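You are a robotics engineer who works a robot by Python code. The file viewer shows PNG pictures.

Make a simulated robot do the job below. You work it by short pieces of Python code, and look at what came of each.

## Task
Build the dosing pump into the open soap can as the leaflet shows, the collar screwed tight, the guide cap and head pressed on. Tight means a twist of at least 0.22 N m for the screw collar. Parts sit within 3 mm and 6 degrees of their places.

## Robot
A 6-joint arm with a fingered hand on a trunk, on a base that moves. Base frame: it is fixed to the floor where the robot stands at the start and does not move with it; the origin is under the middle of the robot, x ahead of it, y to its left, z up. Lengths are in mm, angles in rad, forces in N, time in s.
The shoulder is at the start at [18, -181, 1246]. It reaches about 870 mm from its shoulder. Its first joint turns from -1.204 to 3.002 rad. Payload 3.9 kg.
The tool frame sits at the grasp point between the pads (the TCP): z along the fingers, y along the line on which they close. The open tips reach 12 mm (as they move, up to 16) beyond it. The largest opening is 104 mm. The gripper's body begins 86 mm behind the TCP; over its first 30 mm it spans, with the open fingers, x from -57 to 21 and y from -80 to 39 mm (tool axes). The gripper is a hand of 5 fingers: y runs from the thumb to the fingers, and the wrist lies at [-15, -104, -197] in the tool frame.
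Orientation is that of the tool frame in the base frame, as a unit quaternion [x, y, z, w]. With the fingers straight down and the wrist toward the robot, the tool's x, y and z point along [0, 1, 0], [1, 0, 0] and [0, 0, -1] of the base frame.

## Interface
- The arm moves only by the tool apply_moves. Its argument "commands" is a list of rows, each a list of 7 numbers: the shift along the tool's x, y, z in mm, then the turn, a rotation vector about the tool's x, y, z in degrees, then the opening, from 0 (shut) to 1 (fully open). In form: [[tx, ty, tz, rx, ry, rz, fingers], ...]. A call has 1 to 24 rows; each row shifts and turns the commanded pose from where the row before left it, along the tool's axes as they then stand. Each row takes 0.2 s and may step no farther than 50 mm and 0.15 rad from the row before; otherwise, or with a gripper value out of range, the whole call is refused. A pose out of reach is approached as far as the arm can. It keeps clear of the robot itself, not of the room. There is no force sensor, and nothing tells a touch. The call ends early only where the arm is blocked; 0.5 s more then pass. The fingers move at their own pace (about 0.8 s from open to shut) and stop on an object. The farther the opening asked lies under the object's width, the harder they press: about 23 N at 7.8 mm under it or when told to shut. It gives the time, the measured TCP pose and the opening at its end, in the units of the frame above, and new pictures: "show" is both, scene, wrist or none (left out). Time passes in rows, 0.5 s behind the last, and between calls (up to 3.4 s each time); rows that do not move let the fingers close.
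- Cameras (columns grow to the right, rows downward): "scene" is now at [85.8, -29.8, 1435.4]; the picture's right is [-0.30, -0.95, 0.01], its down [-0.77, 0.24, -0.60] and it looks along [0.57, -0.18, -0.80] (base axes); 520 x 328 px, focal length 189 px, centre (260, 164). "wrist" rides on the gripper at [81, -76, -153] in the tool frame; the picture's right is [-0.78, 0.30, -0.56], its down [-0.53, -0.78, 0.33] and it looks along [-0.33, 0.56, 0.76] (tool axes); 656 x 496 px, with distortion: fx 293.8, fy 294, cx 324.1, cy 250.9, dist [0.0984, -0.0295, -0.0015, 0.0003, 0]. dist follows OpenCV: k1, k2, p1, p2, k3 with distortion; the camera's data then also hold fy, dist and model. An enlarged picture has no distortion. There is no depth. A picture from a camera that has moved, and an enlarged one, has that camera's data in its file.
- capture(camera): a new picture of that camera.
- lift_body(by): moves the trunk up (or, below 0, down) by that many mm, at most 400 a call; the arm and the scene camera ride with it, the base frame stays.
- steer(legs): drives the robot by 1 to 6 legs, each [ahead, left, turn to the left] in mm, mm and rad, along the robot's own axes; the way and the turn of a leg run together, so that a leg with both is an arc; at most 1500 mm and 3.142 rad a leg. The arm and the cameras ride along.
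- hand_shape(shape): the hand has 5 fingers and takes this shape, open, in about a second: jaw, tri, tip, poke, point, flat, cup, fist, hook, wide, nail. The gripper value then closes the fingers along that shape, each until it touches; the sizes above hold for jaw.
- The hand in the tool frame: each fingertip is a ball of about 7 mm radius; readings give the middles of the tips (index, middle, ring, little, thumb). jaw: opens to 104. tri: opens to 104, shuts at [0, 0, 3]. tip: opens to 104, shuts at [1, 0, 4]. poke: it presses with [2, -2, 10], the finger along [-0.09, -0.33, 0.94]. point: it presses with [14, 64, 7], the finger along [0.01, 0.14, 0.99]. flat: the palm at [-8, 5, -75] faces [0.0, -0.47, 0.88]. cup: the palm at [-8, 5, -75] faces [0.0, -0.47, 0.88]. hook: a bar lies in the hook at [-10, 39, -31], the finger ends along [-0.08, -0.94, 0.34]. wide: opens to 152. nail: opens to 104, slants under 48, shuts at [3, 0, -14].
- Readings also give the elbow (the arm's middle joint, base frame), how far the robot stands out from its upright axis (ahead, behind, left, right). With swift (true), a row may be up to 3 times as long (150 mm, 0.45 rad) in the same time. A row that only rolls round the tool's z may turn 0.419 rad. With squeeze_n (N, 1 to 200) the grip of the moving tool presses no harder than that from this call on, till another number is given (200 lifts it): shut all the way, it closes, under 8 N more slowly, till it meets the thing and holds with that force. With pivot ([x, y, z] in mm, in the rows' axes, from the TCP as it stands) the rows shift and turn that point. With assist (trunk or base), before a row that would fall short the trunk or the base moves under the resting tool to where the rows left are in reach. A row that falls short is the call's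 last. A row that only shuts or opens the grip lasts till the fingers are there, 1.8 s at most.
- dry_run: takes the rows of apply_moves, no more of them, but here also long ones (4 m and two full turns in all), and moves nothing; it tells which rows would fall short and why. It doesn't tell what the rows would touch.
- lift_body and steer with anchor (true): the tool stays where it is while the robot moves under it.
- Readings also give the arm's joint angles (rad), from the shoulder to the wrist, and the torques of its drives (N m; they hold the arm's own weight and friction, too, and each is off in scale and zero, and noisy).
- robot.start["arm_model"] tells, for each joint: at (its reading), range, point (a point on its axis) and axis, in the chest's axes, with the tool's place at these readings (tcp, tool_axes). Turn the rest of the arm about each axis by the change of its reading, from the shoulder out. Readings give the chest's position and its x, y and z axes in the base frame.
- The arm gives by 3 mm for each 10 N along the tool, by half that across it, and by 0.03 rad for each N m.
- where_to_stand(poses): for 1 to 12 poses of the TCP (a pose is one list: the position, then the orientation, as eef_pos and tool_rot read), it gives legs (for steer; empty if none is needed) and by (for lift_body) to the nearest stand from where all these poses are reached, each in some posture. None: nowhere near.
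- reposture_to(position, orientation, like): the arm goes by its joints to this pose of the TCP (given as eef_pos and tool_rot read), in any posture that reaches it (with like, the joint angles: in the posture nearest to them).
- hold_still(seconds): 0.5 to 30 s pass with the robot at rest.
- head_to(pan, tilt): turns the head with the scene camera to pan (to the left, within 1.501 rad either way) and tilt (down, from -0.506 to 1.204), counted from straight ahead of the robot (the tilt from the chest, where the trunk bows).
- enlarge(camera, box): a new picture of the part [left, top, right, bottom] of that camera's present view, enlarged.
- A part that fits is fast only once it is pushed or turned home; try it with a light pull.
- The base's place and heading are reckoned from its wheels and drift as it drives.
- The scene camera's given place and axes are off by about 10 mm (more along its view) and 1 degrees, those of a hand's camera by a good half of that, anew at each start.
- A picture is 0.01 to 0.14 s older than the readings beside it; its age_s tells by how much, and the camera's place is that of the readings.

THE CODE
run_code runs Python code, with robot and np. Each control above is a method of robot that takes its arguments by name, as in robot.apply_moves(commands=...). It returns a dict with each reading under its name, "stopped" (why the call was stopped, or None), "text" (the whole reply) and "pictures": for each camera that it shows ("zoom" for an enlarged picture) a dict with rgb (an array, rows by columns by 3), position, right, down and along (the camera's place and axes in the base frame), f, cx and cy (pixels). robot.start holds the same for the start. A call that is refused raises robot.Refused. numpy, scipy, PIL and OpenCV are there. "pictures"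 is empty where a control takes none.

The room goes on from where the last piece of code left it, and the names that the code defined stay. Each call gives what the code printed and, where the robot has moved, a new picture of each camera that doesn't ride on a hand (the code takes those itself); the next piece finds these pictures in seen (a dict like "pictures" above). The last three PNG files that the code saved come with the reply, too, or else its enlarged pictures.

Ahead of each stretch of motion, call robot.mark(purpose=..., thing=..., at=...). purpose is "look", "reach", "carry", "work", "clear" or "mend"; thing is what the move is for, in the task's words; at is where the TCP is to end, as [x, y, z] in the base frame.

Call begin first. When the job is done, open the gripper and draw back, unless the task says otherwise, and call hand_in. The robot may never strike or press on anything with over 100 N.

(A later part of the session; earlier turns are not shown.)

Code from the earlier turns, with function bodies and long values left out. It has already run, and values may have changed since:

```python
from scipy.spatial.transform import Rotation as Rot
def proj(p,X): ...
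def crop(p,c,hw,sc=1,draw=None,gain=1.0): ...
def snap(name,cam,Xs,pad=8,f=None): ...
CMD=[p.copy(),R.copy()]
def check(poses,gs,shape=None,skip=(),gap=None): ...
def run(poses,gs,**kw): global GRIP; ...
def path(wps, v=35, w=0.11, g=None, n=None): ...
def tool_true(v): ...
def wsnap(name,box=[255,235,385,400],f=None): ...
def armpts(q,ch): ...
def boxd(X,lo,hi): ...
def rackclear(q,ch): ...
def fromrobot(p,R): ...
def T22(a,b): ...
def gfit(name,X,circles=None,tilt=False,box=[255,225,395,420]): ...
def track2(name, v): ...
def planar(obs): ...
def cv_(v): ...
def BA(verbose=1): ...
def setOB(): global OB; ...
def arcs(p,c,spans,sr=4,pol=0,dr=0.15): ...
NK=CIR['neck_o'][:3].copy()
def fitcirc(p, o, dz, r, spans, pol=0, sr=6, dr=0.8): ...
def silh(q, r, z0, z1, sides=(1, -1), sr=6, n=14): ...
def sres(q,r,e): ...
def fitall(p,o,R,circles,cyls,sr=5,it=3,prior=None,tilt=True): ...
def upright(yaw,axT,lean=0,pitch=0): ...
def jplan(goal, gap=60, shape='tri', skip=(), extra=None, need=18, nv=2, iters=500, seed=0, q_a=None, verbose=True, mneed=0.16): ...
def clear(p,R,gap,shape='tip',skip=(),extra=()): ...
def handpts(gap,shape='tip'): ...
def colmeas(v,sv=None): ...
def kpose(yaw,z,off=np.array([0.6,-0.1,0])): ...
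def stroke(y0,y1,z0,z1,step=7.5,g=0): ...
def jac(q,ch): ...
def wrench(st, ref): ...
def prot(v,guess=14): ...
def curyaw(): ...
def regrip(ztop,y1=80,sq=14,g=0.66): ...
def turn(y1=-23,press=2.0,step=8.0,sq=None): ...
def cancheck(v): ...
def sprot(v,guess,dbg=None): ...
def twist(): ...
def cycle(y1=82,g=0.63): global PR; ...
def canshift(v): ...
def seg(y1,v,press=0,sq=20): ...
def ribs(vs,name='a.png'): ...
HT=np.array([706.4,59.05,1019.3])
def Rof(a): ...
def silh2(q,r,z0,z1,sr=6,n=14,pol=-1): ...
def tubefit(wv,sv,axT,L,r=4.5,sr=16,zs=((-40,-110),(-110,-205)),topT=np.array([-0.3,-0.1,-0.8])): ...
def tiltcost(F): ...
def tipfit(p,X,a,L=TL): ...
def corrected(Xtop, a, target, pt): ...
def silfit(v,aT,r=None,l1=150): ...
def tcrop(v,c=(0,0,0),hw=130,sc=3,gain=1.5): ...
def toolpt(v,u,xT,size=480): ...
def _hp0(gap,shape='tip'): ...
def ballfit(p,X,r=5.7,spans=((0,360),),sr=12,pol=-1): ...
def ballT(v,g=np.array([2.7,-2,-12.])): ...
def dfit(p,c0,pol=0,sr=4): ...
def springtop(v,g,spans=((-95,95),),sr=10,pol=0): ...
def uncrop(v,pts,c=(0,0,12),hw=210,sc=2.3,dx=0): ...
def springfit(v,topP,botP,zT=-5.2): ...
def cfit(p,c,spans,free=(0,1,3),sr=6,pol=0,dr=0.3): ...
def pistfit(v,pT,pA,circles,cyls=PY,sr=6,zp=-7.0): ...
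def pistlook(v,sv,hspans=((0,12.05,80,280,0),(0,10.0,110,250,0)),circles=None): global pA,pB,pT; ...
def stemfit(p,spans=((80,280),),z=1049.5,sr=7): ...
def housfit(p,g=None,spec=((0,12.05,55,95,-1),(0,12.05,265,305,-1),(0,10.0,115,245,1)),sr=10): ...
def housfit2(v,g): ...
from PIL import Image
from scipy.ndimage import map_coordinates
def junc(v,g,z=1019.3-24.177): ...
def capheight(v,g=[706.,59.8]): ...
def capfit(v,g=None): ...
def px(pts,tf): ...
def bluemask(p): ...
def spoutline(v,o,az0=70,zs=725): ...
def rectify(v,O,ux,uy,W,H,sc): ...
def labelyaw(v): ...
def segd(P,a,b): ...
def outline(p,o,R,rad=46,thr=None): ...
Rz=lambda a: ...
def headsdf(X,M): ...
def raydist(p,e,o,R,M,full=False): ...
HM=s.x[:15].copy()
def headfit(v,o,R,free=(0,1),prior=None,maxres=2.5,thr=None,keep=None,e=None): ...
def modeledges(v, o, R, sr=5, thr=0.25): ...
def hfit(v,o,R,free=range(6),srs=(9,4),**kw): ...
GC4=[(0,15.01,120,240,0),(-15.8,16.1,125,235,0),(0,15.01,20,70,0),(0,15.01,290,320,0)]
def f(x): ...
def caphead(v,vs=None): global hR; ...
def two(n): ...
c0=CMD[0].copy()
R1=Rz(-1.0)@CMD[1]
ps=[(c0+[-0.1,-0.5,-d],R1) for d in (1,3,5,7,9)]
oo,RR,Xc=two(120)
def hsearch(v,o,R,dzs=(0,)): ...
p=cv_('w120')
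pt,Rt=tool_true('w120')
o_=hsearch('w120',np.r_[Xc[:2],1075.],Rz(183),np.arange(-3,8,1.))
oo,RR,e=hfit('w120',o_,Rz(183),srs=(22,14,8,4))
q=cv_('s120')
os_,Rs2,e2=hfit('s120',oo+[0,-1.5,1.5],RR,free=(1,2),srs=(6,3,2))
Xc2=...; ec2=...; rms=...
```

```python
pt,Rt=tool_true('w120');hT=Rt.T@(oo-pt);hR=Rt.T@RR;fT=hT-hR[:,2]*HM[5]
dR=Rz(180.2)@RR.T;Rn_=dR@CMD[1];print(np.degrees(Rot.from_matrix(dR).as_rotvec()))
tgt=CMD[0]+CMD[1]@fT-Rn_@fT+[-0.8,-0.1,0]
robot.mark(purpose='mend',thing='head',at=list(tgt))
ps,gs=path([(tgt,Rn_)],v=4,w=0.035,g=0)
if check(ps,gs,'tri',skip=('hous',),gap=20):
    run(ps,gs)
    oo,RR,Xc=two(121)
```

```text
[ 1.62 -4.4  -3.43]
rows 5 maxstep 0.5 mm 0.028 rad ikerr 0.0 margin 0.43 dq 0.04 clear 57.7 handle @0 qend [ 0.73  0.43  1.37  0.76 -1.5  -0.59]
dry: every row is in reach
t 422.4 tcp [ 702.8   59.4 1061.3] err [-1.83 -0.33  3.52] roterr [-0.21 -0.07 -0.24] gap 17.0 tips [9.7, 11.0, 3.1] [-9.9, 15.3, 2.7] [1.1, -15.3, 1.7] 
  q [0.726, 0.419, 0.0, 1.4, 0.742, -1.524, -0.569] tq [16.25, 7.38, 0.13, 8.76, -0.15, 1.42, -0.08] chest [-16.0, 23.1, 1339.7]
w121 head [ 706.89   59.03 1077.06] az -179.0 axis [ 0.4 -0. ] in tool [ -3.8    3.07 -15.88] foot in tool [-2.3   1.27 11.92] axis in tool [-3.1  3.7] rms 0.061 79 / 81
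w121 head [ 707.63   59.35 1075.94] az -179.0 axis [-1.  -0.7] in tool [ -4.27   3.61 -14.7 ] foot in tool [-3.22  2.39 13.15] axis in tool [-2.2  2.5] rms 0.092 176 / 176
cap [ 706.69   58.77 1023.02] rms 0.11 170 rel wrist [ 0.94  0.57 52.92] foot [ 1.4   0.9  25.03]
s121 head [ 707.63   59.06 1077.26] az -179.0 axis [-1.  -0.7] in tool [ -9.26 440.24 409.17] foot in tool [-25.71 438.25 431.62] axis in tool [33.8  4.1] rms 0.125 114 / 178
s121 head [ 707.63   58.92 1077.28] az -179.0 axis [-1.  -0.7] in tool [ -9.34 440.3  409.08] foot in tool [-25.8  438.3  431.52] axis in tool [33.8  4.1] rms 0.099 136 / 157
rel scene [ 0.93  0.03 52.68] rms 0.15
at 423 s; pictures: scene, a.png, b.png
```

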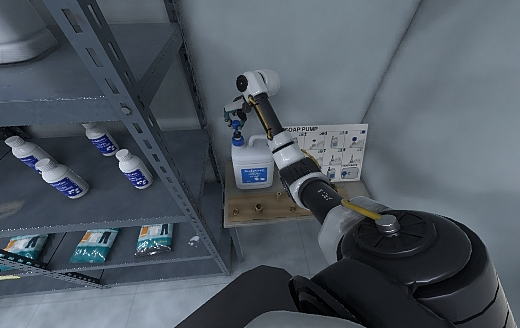

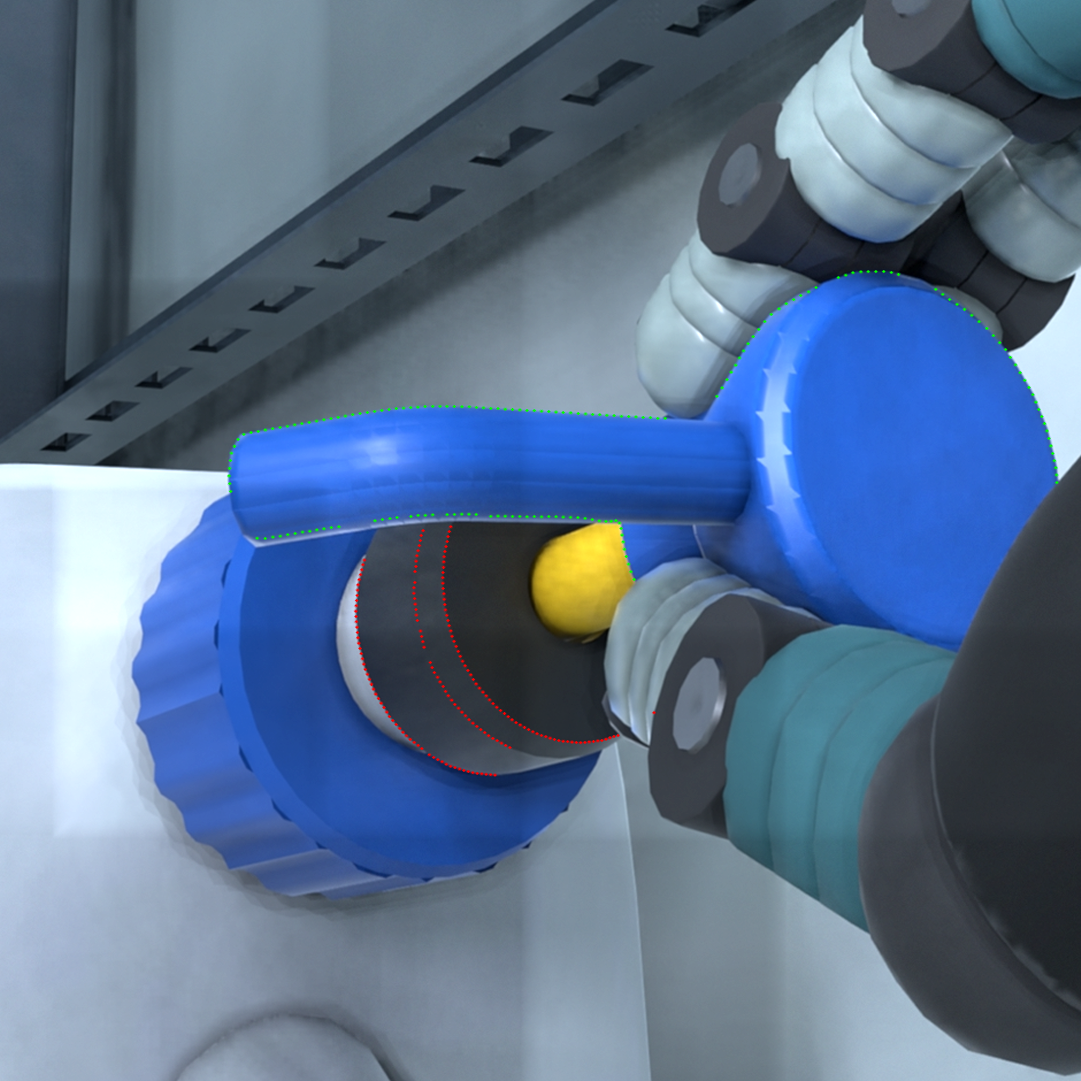

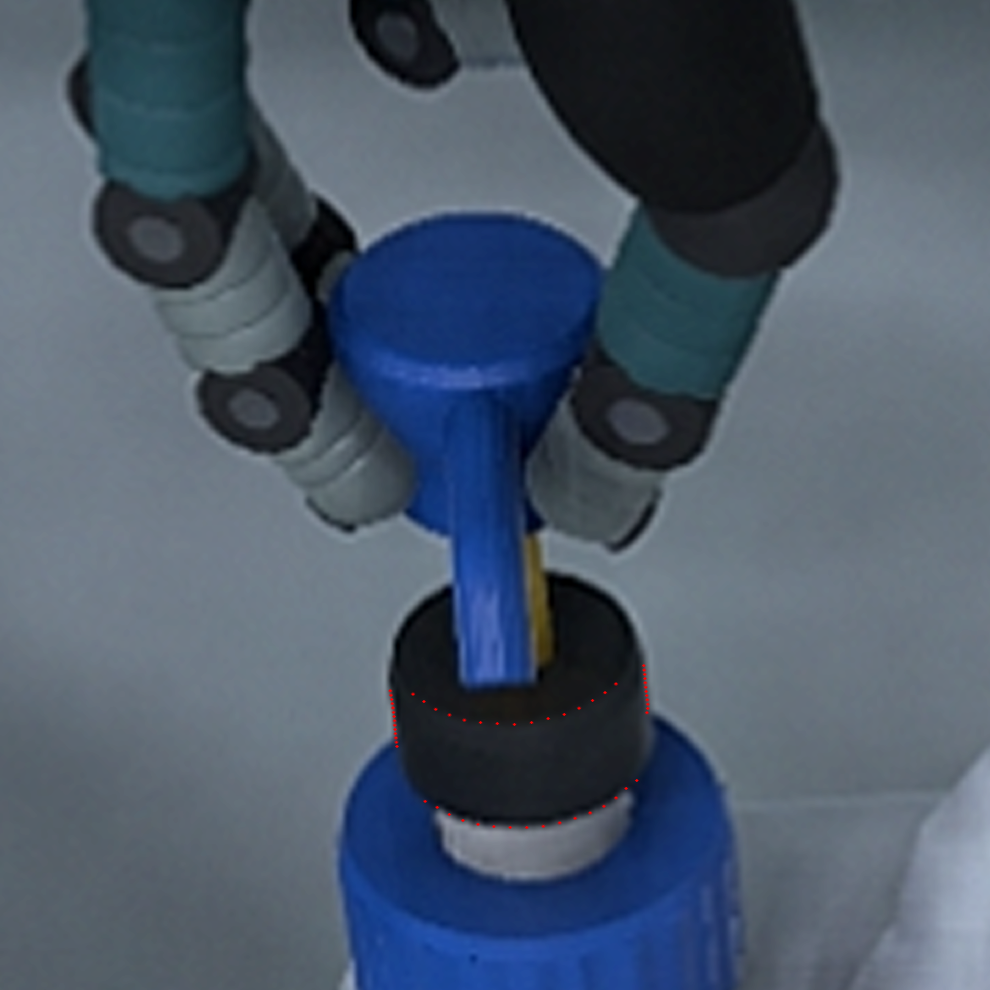

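```python
pt,Rt=tool_true('w121');hT=np.array([-4.0,3.3,-15.4]);hR=Rt.T@RR
c0=CMD[0].copy()
robot.mark(purpose='work',thing='head',at=list(c0+[-0.3,-0.1,-9]))
ps=[(c0+[-0.3,-0.1,-d],CMD[1]) for d in (1.5,3,5,7,9)]
run(ps,[0]*len(ps),squeeze_n=23)
oo,RR,Xc=two(122)
```

```text
t 423.9 tcp [ 702.5   59.2 1056.6] err [-1.83 -0.43  7.82] roterr [-0.01 -0.23 -0.24] gap 16.6 tips [8.6, 9.8, 2.8] [-8.9, 14.7, 2.4] [0.1, -15.3, 2.5] 
  q [0.719, 0.421, 0.0, 1.389, 0.744, -1.504, -0.579] tq [12.48, 5.95, -0.16, 4.87, -0.22, 0.25, -0.2] chest [-17.3, 23.4, 1339.5]
w122 head [ 705.69   59.9  1074.64] az -178.4 axis [-0.7 -0.6] in tool [ -3.9    2.67 -16.77] foot in tool [-2.62  1.25 11.06] axis in tool [-2.6  2.9] rms 0.092 81 / 98
w122 head [ 705.69   59.92 1074.69] az -178.2 axis [-0.5 -0.6] in tool [ -3.89   2.69 -16.82] foot in tool [-2.55  1.23 11.  ] axis in tool [-2.7  3. ] rms 0.080 77 / 77
cap [ 706.25   60.59 1023.7 ] rms 0.33 157 rel wrist [-0.57 -0.67 50.99] foot [-0.32 -0.39 23.1 ]
s122 head [ 705.69   57.81 1074.9 ] az -178.2 axis [-0.5 -0.6] in tool [-12.39 439.89 410.94] foot in tool [-28.95 437.68 433.28] axis in tool [34.   4.5] rms 0.149 100 / 183
s122 head [ 705.69   57.81 1074.88] az -178.2 axis [-0.5 -0.6] in tool [-12.41 439.89 410.95] foot in tool [-28.97 437.68 433.29] axis in tool [34.   4.5] rms 0.154 123 / 149
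rel scene [-0.57 -1.03 49.67] rms 0.70
at 424 s; pictures: scene, a.png, b.png
```

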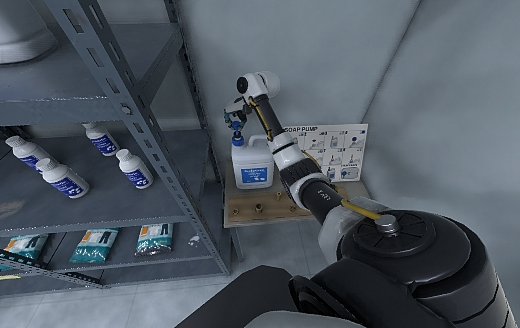

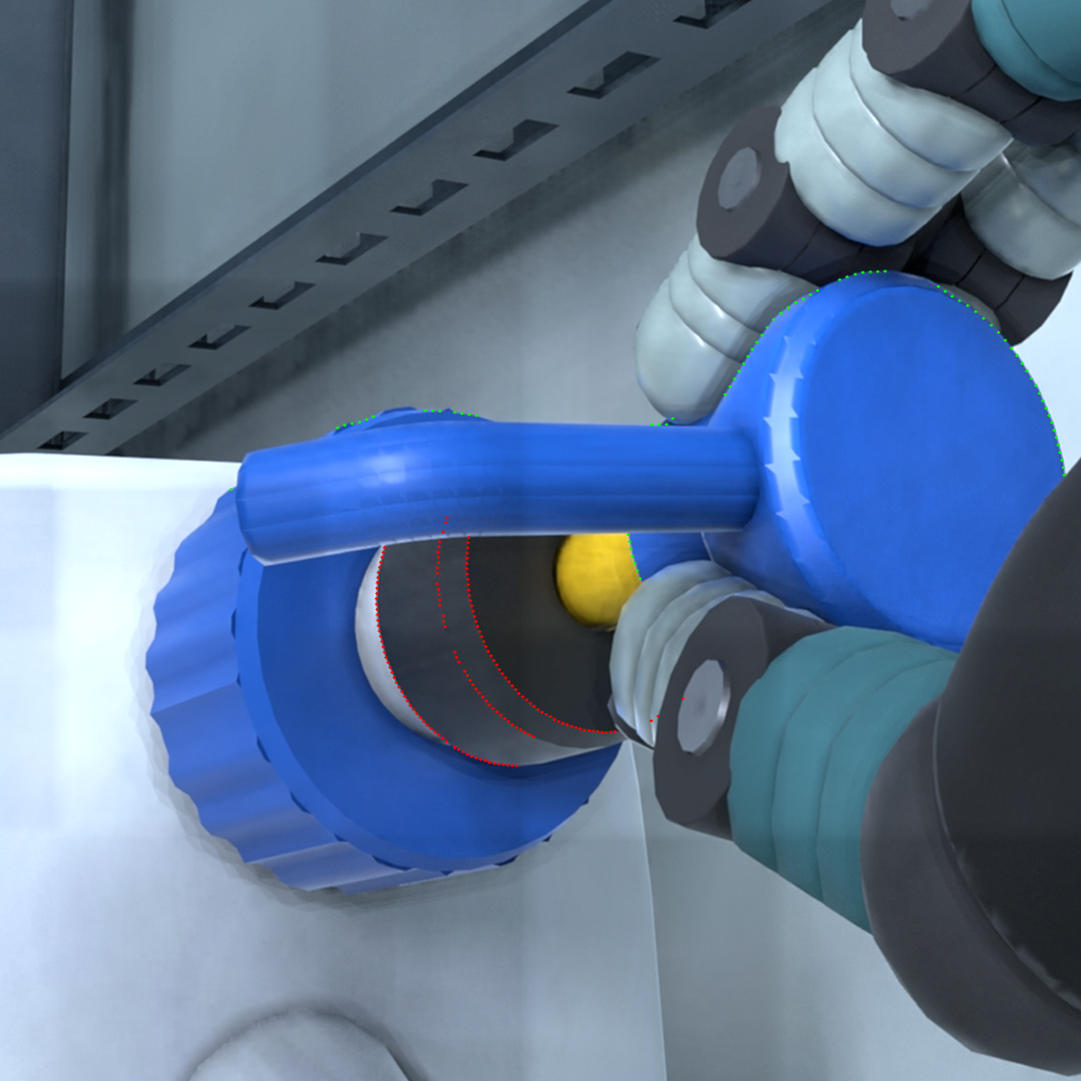

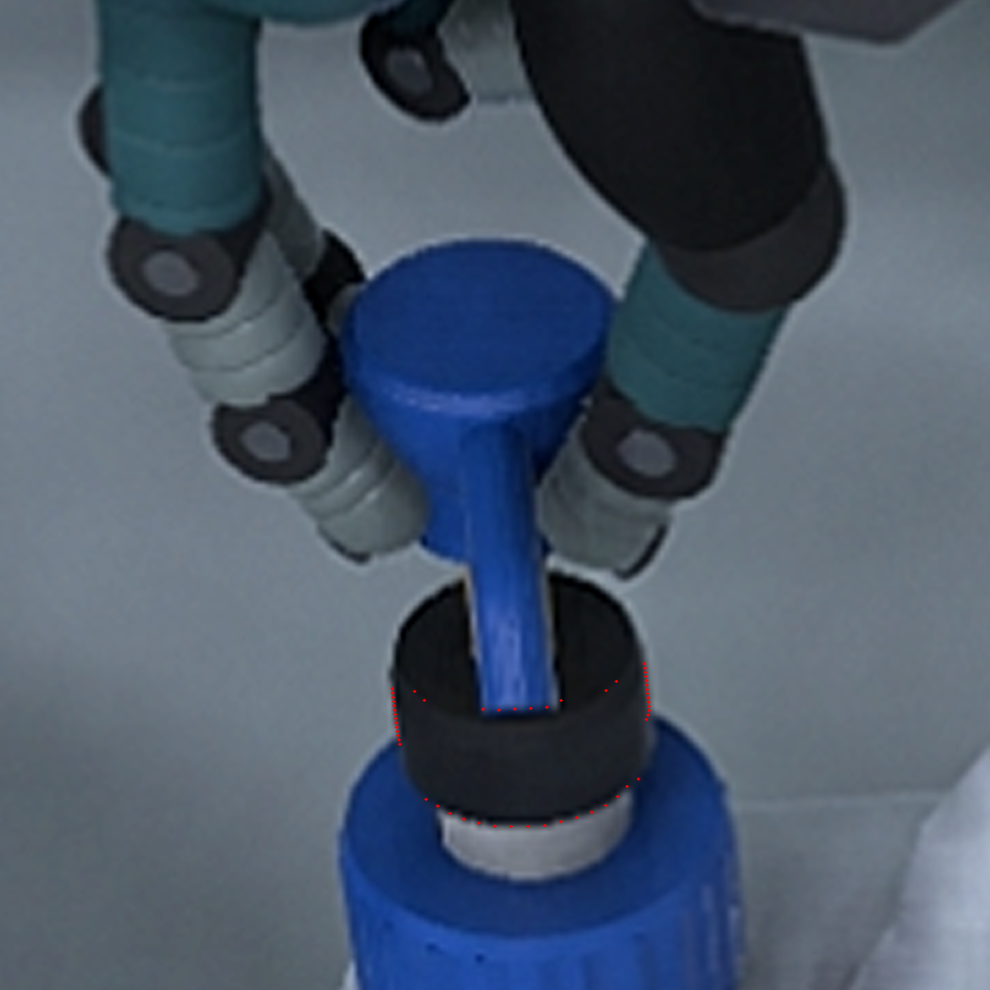

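```python
pt,Rt=tool_true('w122')
oo,RR,e=hfit('w122',oo,Rz(183.5),srs=(14,8,4,4))
p=cv_('w122');Image.fromarray(crop(p,proj(p,pt+Rt@[10,-5,8]),470,1.15,[(e,(0,255,0))],1.5)[0]).save('a.png')
for v in ['s119','s121','s122']:
    o_={'s119':[706.35,59.46,1075.48],'s121':[707.63,58.92,1077.28],'s122':[705.69,57.81,1074.88]}[v]
    hfit(v,np.array(o_),Rz(182),free=(1,2,5),srs=(4,2))
```

```text
w122 head [ 705.43   59.71 1075.12] az -177.4 axis [-0.1 -0.2] in tool [ -3.77   2.42 -17.28] foot in tool [-2.33  0.72 10.53] axis in tool [-3.   3.5] rms 0.100 138 / 152
w122 head [ 705.71   59.84 1074.82] az -177.1 axis [ 0.2 -0.9] in tool [ -3.95   2.64 -16.95] foot in tool [-2.22  1.16 10.85] axis in tool [-3.6  3. ] rms 0.067 140 / 148
w122 head [ 705.66   59.85 1074.91] az -177.0 axis [ 0.5 -1. ] in tool [ -3.9    2.63 -17.05] foot in tool [-2.05  1.14 10.75] axis in tool [-3.8  3. ] rms 0.059 134 / 135
w122 head [ 705.6    59.83 1075.  ] az -177.0 axis [ 0.5 -1. ] in tool [ -3.86   2.59 -17.14] foot in tool [-1.99  1.08 10.66] axis in tool [-3.8  3.1] rms 0.059 137 / 137
s119 head [ 706.35   59.35 1075.39] az -179.0 axis [0. 0.] in tool [-10.55 439.53 411.27] foot in tool [-27.38 437.21 433.4 ] axis in tool [34.6  4.8] rms 0.117 148 / 220
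s119 head [ 706.35   59.36 1075.41] az -178.8 axis [0. 0.] in tool [-10.54 439.53 411.26] foot in tool [-27.36 437.21 433.39] axis in tool [34.6  4.8] rms 0.132 182 / 199
s121 head [ 707.63   58.92 1077.62] az -179.3 axis [0. 0.] in tool [ -9.14 440.33 408.81] foot in tool [-25.96 438.03 430.95] axis in tool [34.5  4.7] rms 0.142 138 / 175
s121 head [ 707.63   58.97 1077.61] az -179.1 axis [0. 0.] in tool [ -9.12 440.31 408.85] foot in tool [-25.94 438.01 430.99] axis in tool [34.5  4.7] rms 0.108 145 / 154
s122 head [ 705.69   58.03 1075.14] az -178.1 axis [0. 0.] in tool [-12.08 439.83 410.86] foot in tool [-28.91 437.49 432.99] axis in tool [34.6  4.8] rms 0.158 121 / 173
s122 head [ 705.69   58.18 1075.11] az -177.8 axis [0. 0.] in tool [-11.99 439.77 410.97] foot in tool [-28.82 437.44 433.1 ] axis in tool [34.6  4.8] rms 0.136 142 / 152
at 424 s; pictures: a.png
```

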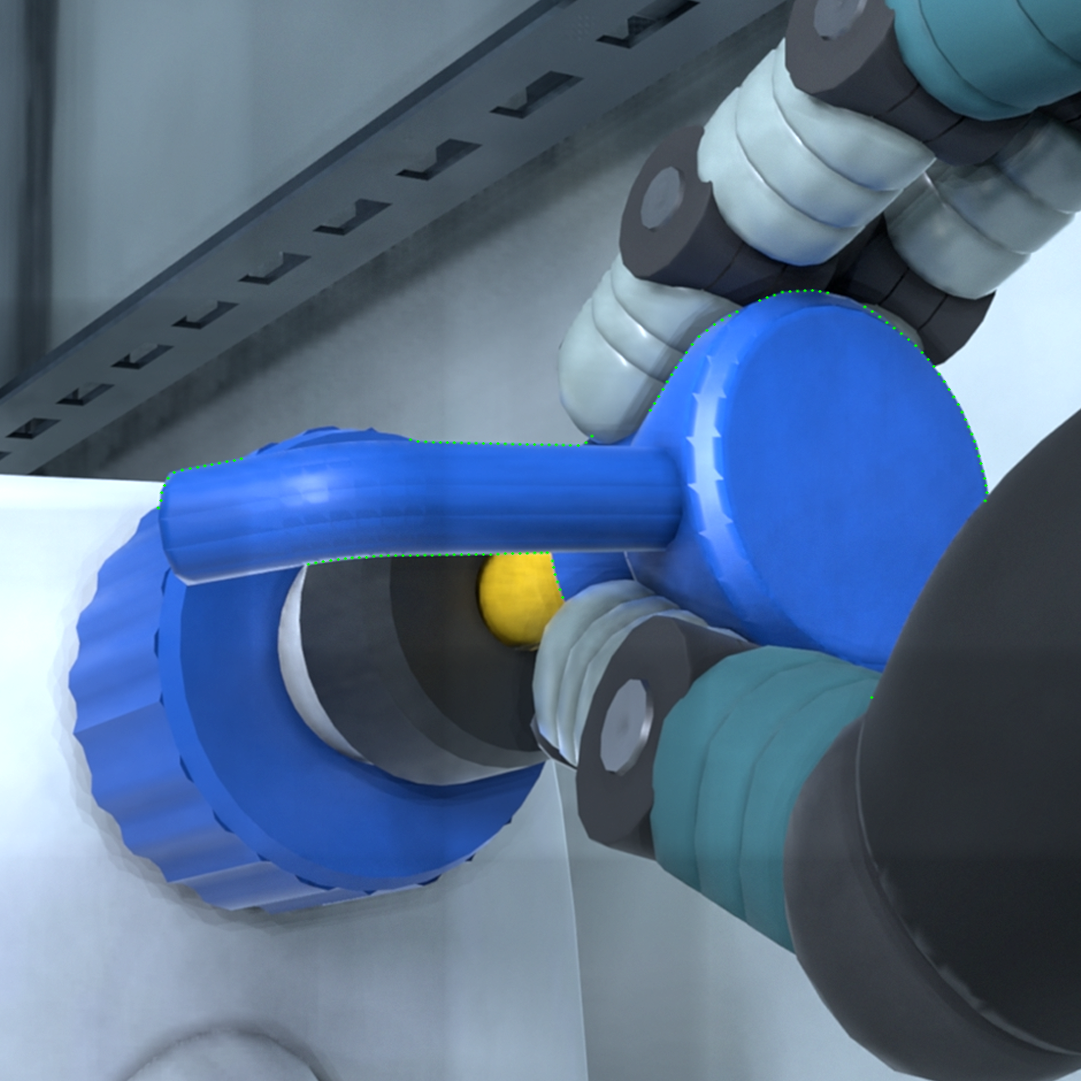

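```python
hT=Rt.T@(oo-pt);hR=Rt.T@RR;fT=hT-hR[:,2]*HM[5]
c0=CMD[0].copy();R_=CMD[1].copy();piv=c0+R_@fT
def P_(a,d,dy=0.): Rn=Rz(a)@R_;return (piv-Rn@fT+[0,dy,-d],Rn)
robot.mark(purpose='work',thing='head',at=list(c0+[0,0.4,-7]))
ps=[P_(-1.8,0,0.3),P_(-3.5,0.5,0.4),P_(-3.5,2.5,0.4),P_(-3.5,4.5,0.4),P_(-3.5,6,0.4),P_(-3.5,7,0.4)]
run(ps,[0]*len(ps),squeeze_n=23)
def two(n,g=None,az=181):
    v='w%d'%n;vs='s%d'%n
    wsnap(v,[150,225,395,410]);snap(vs,'scene',[NK+[0,0,130],NK+[-60,45,0],NK+[40,-45,0],NK+[40,45,110]],3)
    return twofit(n,az)
def twofit(n,az=181):
    v='w%d'%n;vs='s%d'%n;p=cv_(v);pt,Rt=tool_true(v);bst=None
    for dx in (-2,0,2):
      for dy in (-1.5,0,1.5):
        try: r_=fitall(p,np.array([HT[0]+dx,HT[1]+dy,1023.]),np.eye(3),GC5,[],sr=6,tilt=False,prior=lambda o,R:(o[2]-1023.)*20)
        except Exception: continue
        if bst is None or r_[3]-0.002*len(r_[2])<bst[3]-0.002*len(bst[2]): bst=r_
    Xc,_,ec,rms=bst
    o_=hsearch(v,np.r_[Xc[:2],1070.],Rz(az),np.arange(-10,9,0.7))
    import io,contextlib
    with contextlib.redirect_stdout(io.StringIO()): oo,RR,e=hfit(v,o_,Rz(az),srs=(18,10,5))
    oo,RR,e=hfit(v,oo,RR,srs=(4,))
    print('cap',Xc,'rms %.2f'%rms,len(ec),'rel wrist',oo-Xc,'foot',oo-RR[:,2]*HM[5]-Xc)
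    Image.fromarray(crop(p,proj(p,Xc+[-8,-3,32]),470,1.15,[(e,(0,255,0)),(ec,(255,0,0))],1.5)[0]).save('a.png')
    q=cv_(vs)
    with contextlib.redirect_stdout(io.StringIO()): os_,Rs2,e2=hfit(vs,np.r_[oo[0],HT[1]-0.3,oo[2]+1],Rz(az),free=(1,2,5),srs=(6,3,2))
    Xc2,_,ec2,rms=fitall(q,Xc+(os_-oo),np.eye(3),GC4[1:2],[(16.05,-5,-14,(1,-1))],sr=2.5,tilt=False,prior=lambda o,R:(o[0]-Xc[0])*20);print('rel scene',os_-Xc2,'az %.1f'%np.degrees(np.arctan2(Rs2[1,0],Rs2[0,0])),'rms %.2f'%rms)
    Image.fromarray(crop(q,proj(q,HT+[0,0,28]),90,5.5,[(ec2,(255,0,0))],1.4)[0]).save('b.png')
    return oo,RR,Xc
GC5=[(0,15.01,150,260,0),(-3.8,16.03,150,230,0),(-15.8,16.1,150,250,0)]
oo,RR,Xc=two(123)
```

```text
t 425.6 tcp [ 702.4   60.3 1050.3] err [-1.91  0.08  8.52] roterr [ 0.33 -0.23 -0.04] gap 16.7 tips [8.9, 8.7, 2.0] [-9.1, 16.2, 3.2] [-0.9, -15.6, 2.0] 
  q [0.691, 0.41, 0.0, 1.417, 0.705, -1.475, -0.52] tq [10.82, 5.22, 0.01, 4.55, -0.23, 0.04, -0.15] chest [-17.4, 23.3, 1339.4]
(np.float64(1.1813756161023958), np.float64(-0.9000000000000092))
w123 head [ 704.64   58.59 1071.6 ] az -177.8 axis [-0.1  0.4] in tool [ -3.34   1.7  -19.76] foot in tool [-2.17 -0.46  8.03] axis in tool [-2.4  4.4] rms 0.053 103 / 103
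cap [ 706.9    59.2  1024.03] rms 0.47 134 rel wrist [-2.26 -0.6  47.57] foot [-2.19 -0.8  19.67]
rel scene [-2.26 -0.13 46.55] az -178.1 rms 0.20
at 426 s; pictures: scene, a.png, b.png
```

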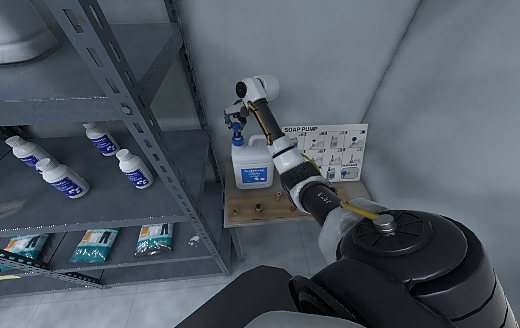

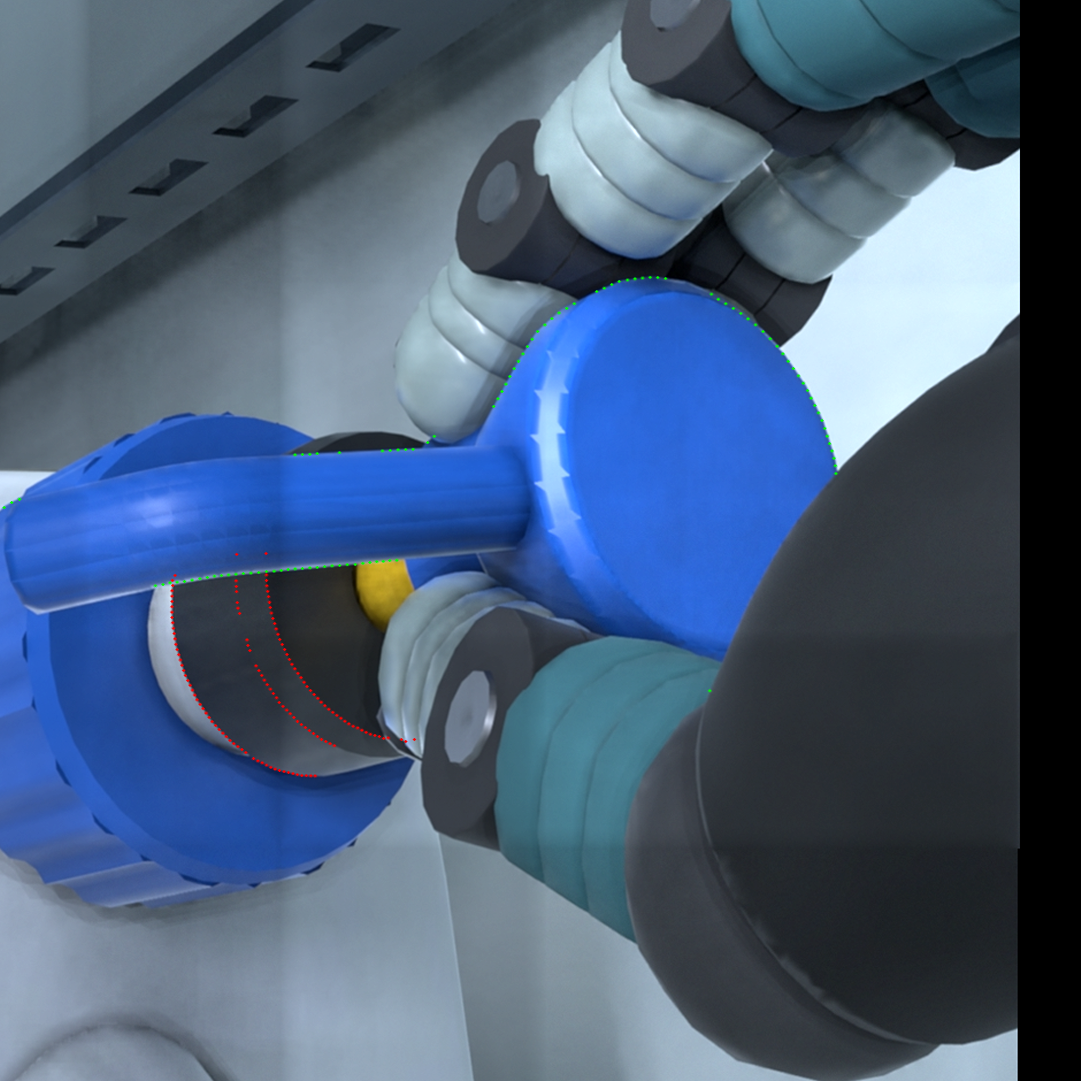

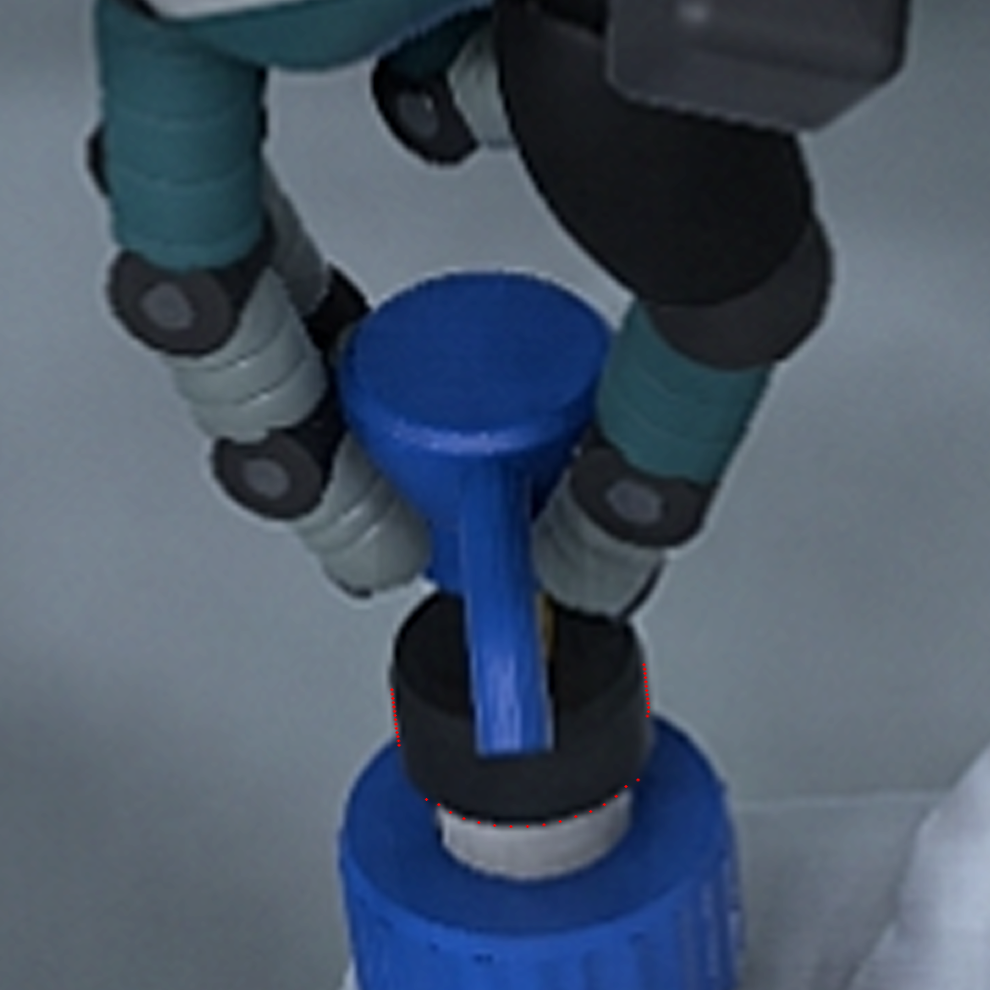

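```python
fT=np.array([-3.0,1.0,10.5])
c0=CMD[0].copy();R_=CMD[1].copy();piv=c0+R_@fT
robot.mark(purpose='work',thing='head',at=list(c0+[0,0,-7]))
ps=[P_(-1.2,1),P_(-2.3,2.5),P_(-2.3,4),P_(-2.3,5.5),P_(-2.3,7)]
run(ps,[0]*len(ps),squeeze_n=23)
oo,RR,Xc=two(124)
```

```text
t 427.1 tcp [ 701.    61.6 1047. ] err [-3.32  1.23 12.22] roterr [ 0.35 -0.79  0.11] gap 18.1 tips [6.8, 9.2, 2.2] [-9.7, 14.9, 2.2] [0.9, -14.6, 2.3] 
  q [0.675, 0.401, 0.0, 1.426, 0.674, -1.454, -0.489] tq [8.13, 5.68, -0.19, 1.83, -0.56, -0.73, -0.22] chest [-19.8, 23.7, 1339.9]
(np.float64(1.304453909513368), np.float64(1.1999999999999886))
w124 head [ 705.54   60.56 1069.54] az 179.3 axis [-4.1  3. ] in tool [ -4.42   2.51 -20.08] foot in tool [-5.34  0.17  7.71] axis in tool [1.9 4.8] rms 0.085 55 / 55
cap [ 704.72   59.41 1023.  ] rms 0.38 63 rel wrist [ 0.82  1.15 46.54] foot [ 2.81 -0.29 18.75]
rel scene [ 0.81  0.14 43.35] az -160.8 rms 0.26
at 427 s; pictures: scene, a.png, b.png
```

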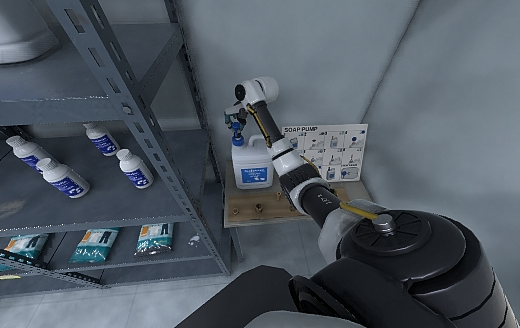

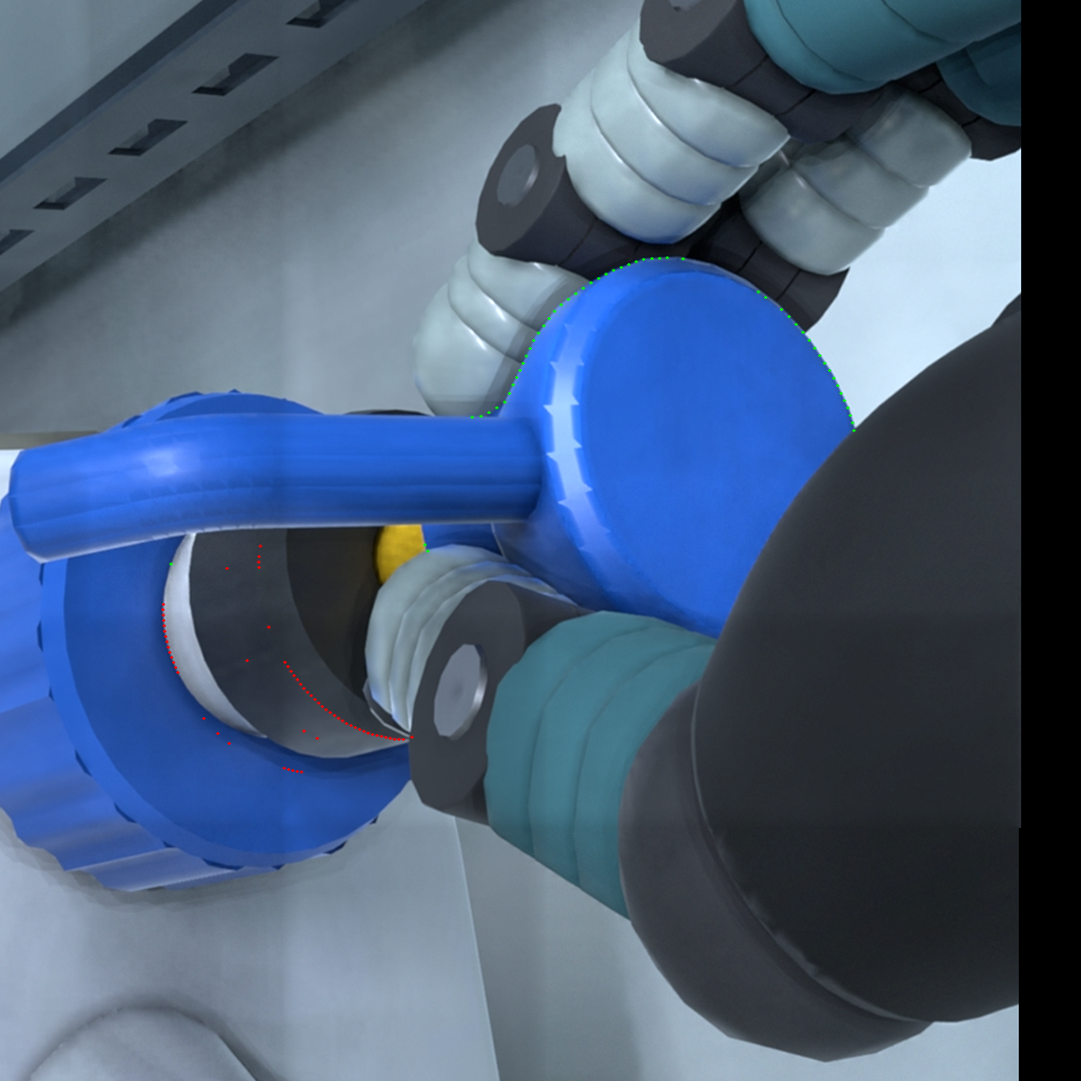

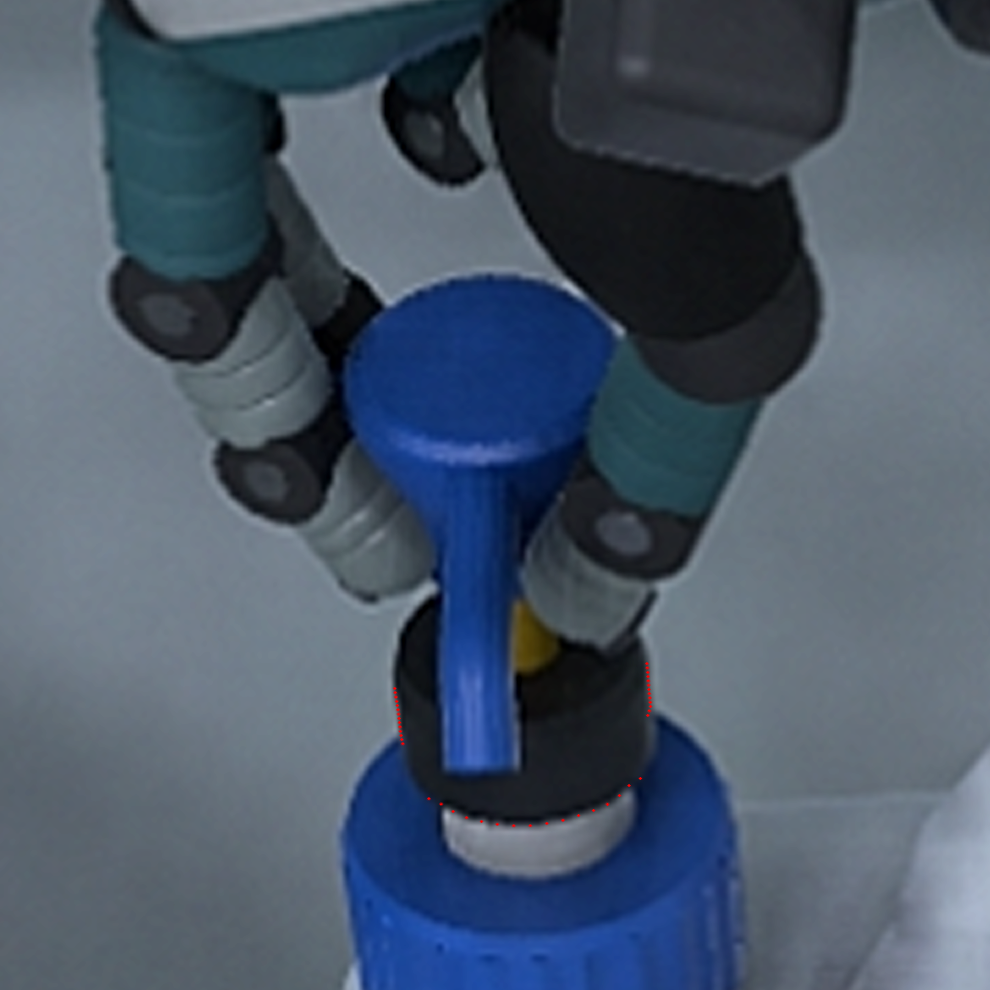

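```python
import io,contextlib
def scenefit(vs,z0=1068.5):
    q=cv_(vs)
    Xc2,_,ec2,rms=fitall(q,np.array([HT[0],HT[1]-0.3,1024.5]),np.eye(3),GC4[1:2],[(16.05,-5,-14,(1,-1))],sr=4,tilt=False,prior=lambda o,R:(o[0]-HT[0])*20)
    Xc2,_,ec2,rms=fitall(q,Xc2,np.eye(3),GC4[1:2],[(16.05,-5,-14,(1,-1))],sr=2,tilt=False,prior=lambda o,R:(o[0]-HT[0])*20)
    Bm=bluemask(q);bst=None
    for az in np.arange(168,193,1.):
        for dz in np.arange(40,56,1.):
            o=Xc2+[0,0,dz];L=np.array([[x,y,z] for x,z in ((20,-7),(28,-7),(36,-7),(44,-8),(49,-13)) for y in (-2.8,2.8)]+[[-13,0,0]]);M_=np.array([[x,y,z] for x,z in ((44,-8),(49,-13)) for y in (-6,6)]+[[-19,0,0],[58,0,-20]])
            a=proj(q,L@Rz(az).T+o);b=proj(q,M_@Rz(az).T+o)
            sc=np.minimum(map_coordinates(Bm,a.T[::-1],order=1),0.4).sum()-np.minimum(map_coordinates(Bm,b.T[::-1],order=1),0.4).sum()
            if bst is None or sc>bst[0]: bst=(sc,az,o)
    with contextlib.redirect_stdout(io.StringIO()): os_,Rs2,e2=hfit(vs,bst[2],Rz(bst[1]),free=(1,2,5),srs=(4,3,2))
    print(vs,'start',bst[1],'rel',os_-Xc2,'az %.1f'%(np.degrees(np.arctan2(Rs2[1,0],Rs2[0,0]))%360),len(e2))
    Image.fromarray(crop(q,proj(q,HT+[0,0,28]),90,5.5,[(e2,(0,255,0)),(ec2,(255,0,0))],1.4)[0]).save('b.png');return os_-Xc2,Rs2
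for vs in ['s119','s121','s122','s123','s124']: rel,Rs2=scenefit(vs)
pt,Rt=tool_true('w124');oo,RR,e=hfit('w124',np.array([706.5,60.5,1068.]),Rs2,srs=(24,16,8,4))
p=cv_('w124');Image.fromarray(crop(p,proj(p,pt+Rt@[10,-5,8]),470,1.15,[(e,(0,255,0))],1.5)[0]).save('a.png')
```

```text
s119 start 180.0 rel [ 0.    0.47 50.62] az 181.3 165
s121 start 180.0 rel [ 0.   -0.02 53.66] az 181.0 136
s122 start 183.0 rel [ 0.   -0.53 49.73] az 182.3 137
s123 start 182.0 rel [ 0.    0.09 44.81] az 182.0 105
s124 start 177.0 rel [ 0.    0.06 44.17] az 177.1 110
w124 head [ 704.81   60.19 1070.23] az 176.2 axis [-4.3  3.1] in tool [ -4.03   1.87 -20.84] foot in tool [-5.06 -0.48  6.94] axis in tool [2.1 4.8] rms 0.097 136 / 173
w124 head [ 704.25   60.   1070.88] az 176.3 axis [-3.8  3.1] in tool [ -3.69   1.47 -21.55] foot in tool [-4.52 -1.01  6.23] axis in tool [1.7 5.1] rms 0.093 135 / 155
w124 head [ 704.13   60.   1071.  ] az 176.3 axis [-3.8  3.2] in tool [ -3.59   1.42 -21.67] foot in tool [-4.46 -1.1   6.1 ] axis in tool [1.8 5.2] rms 0.092 140 / 148
w124 head [ 704.02   59.97 1071.1 ] az 176.4 axis [-3.6  3.3] in tool [ -3.53   1.34 -21.78] foot in tool [-4.33 -1.25  5.98] axis in tool [1.6 5.3] rms 0.067 118 / 118
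at 427 s; pictures: b.png, a.png
```

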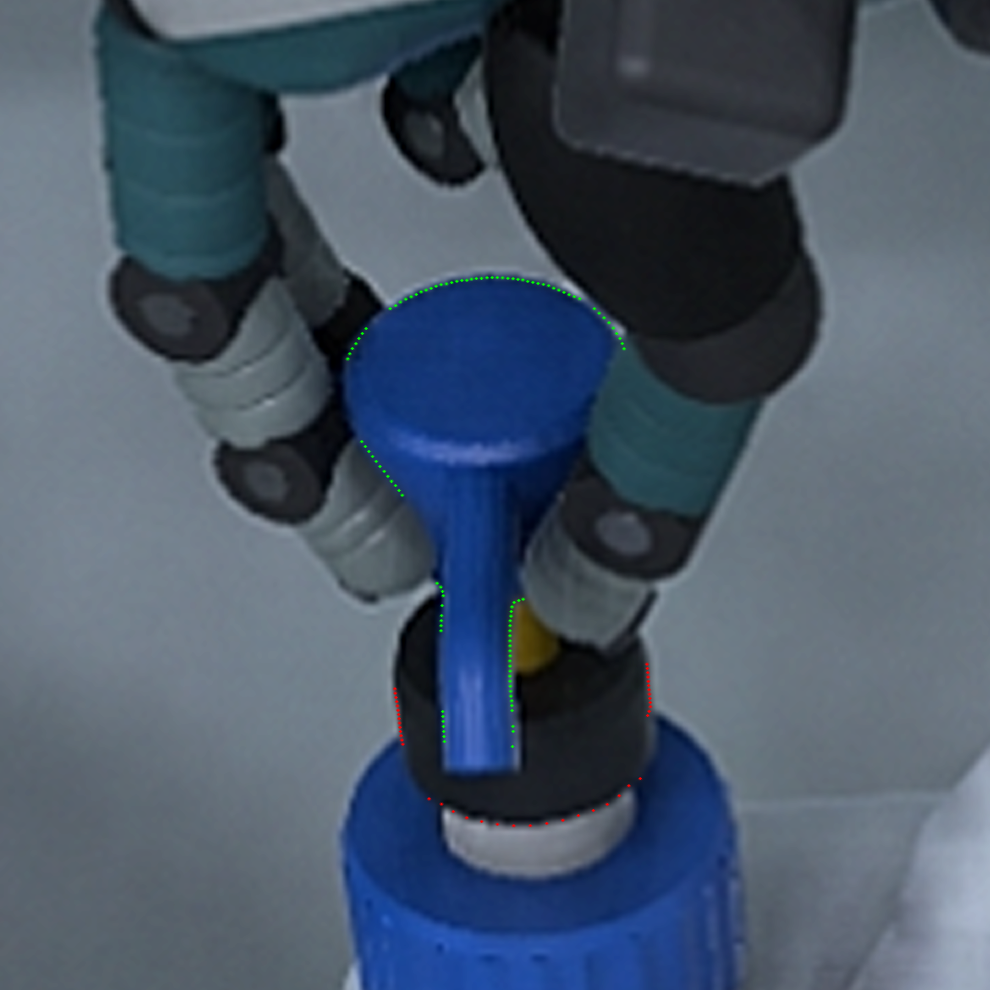

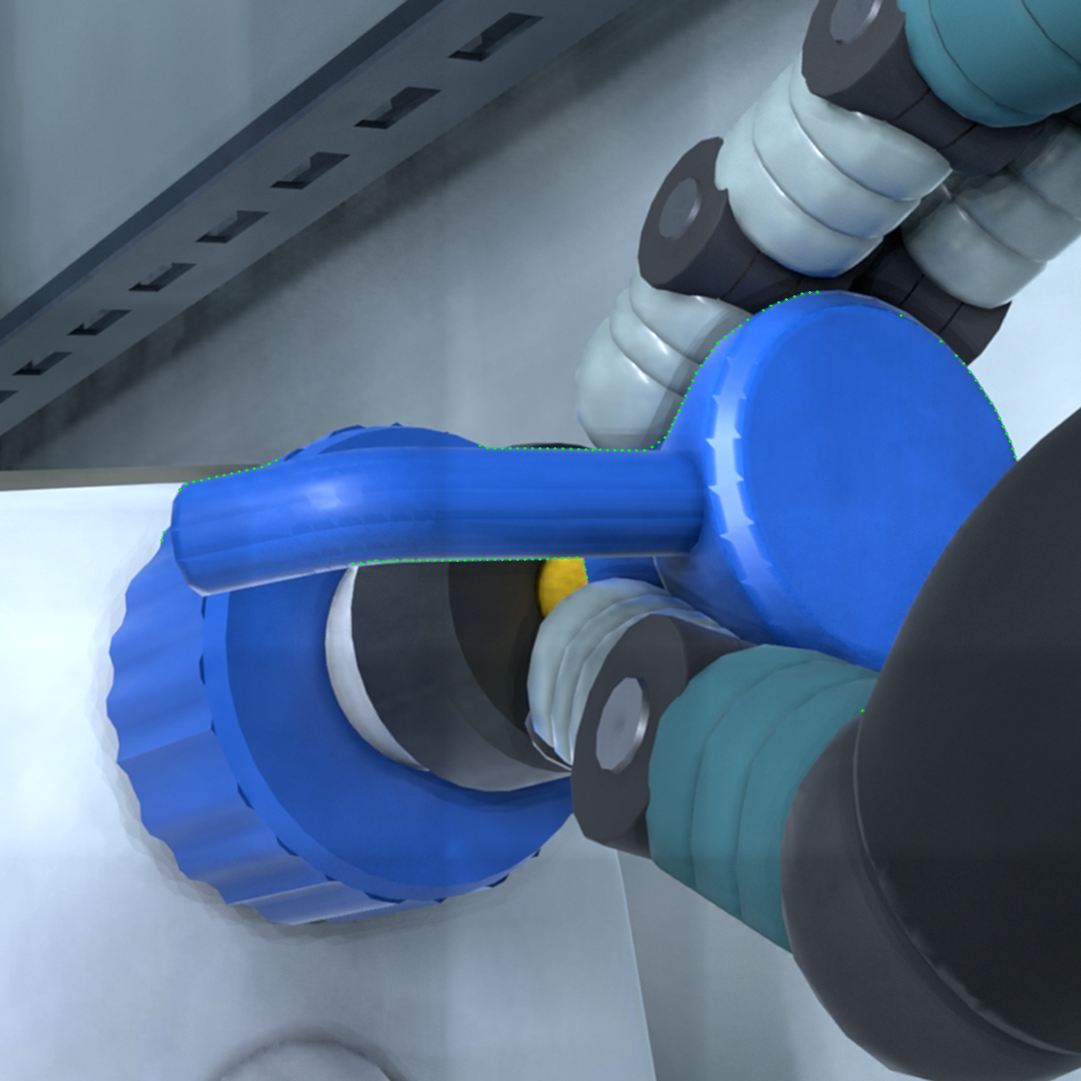

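```python
fT=np.array([-4.0,0.0,8.0])
c0=CMD[0].copy();R_=CMD[1].copy();piv=c0+R_@fT
robot.mark(purpose='work',thing='head',at=list(c0+[0,0,9]))
ps=[P_(0.3,-2.5),P_(1.0,-5.5),P_(2.0,-8),P_(2.8,-9.3)]
run(ps,[0]*len(ps),squeeze_n=14)
def two(n):
    v='w%d'%n;vs='s%d'%n
    wsnap(v,[150,225,395,410]);snap(vs,'scene',[NK+[0,0,130],NK+[-60,45,0],NK+[40,-45,0],NK+[40,45,110]],3)
    rel,Rs2=scenefit(vs);p=cv_(v);pt,Rt=tool_true(v);bst=None
    for dx in (-3,-1,1,3):
      for dy in (-1.5,0,1.5):
        try: r_=fitall(p,np.array([HT[0]+dx,HT[1]+dy,1023.]),np.eye(3),GC5,[],sr=6,tilt=False,prior=lambda o,R:(o[2]-1023.)*20)
        except Exception: continue
        if bst is None or r_[3]-0.002*len(r_[2])<bst[3]-0.002*len(bst[2]): bst=r_
    Xc,_,ec,rms=bst
    with contextlib.redirect_stdout(io.StringIO()): oo,RR,e=hfit(v,Xc+rel,Rs2,srs=(24,14,8))
    oo,RR,e=hfit(v,oo,RR,srs=(4,))
    print('cap',Xc,'rms %.2f'%rms,len(ec),'rel wrist',oo-Xc,'foot',oo-RR[:,2]*HM[5]-Xc)
    Image.fromarray(crop(p,proj(p,Xc+[-12,-3,28]),470,1.15,[(e,(0,255,0)),(ec,(255,0,0))],1.5)[0]).save('a.png');return oo,RR,Xc
oo,RR,Xc=two(125)
```

```text
Traceback (most recent call last):
  File "code273", line 5, in <module>
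    run(ps,[0]*len(ps),squeeze_n=14)
    ~~~^^^^^^^^^^^^^^^^^^^^^^^^^^^^^
  File "code47", line 29, in run
    ps=poses[i:i+24];r=upd(robot.apply_moves(commands=mkrows(ps,gs[i:i+24]),**kw))
                                                      ~~~~~~^^^^^^^^^^^^^^^
  File "code47", line 9, in mkrows
    rows.append(rel(pa,Ra,pb,Rb,float(g)));pa,Ra=np.array(pb,float),Rb
                ~~~^^^^^^^^^^^^^^^^^^^^^^
TypeError: 'numpy.ndarray' object is not callable
at 427 s; pictures: none, as the robot has not moved
```

```python
import linecache,re
found=[]
for k in list(linecache.cache):
    if k.startswith('code'):
        src=''.join(linecache.getlines(k))
        m=re.search(r'^def rel\(.*?(?=^\S)',src,re.S|re.M)
        if m: found.append((int(k[4:]),m.group(0)))
print(found)
```

```text
[(31, 'def rel(pa,Ra,pb,Rb,g): return (Ra.T@(np.array(pb,float)-pa)).tolist()+np.degrees(Rot.from_matrix(Ra.T@Rb).as_rotvec()).tolist()+[g]\n')]
at 427 s; pictures: none, as the robot has not moved
```

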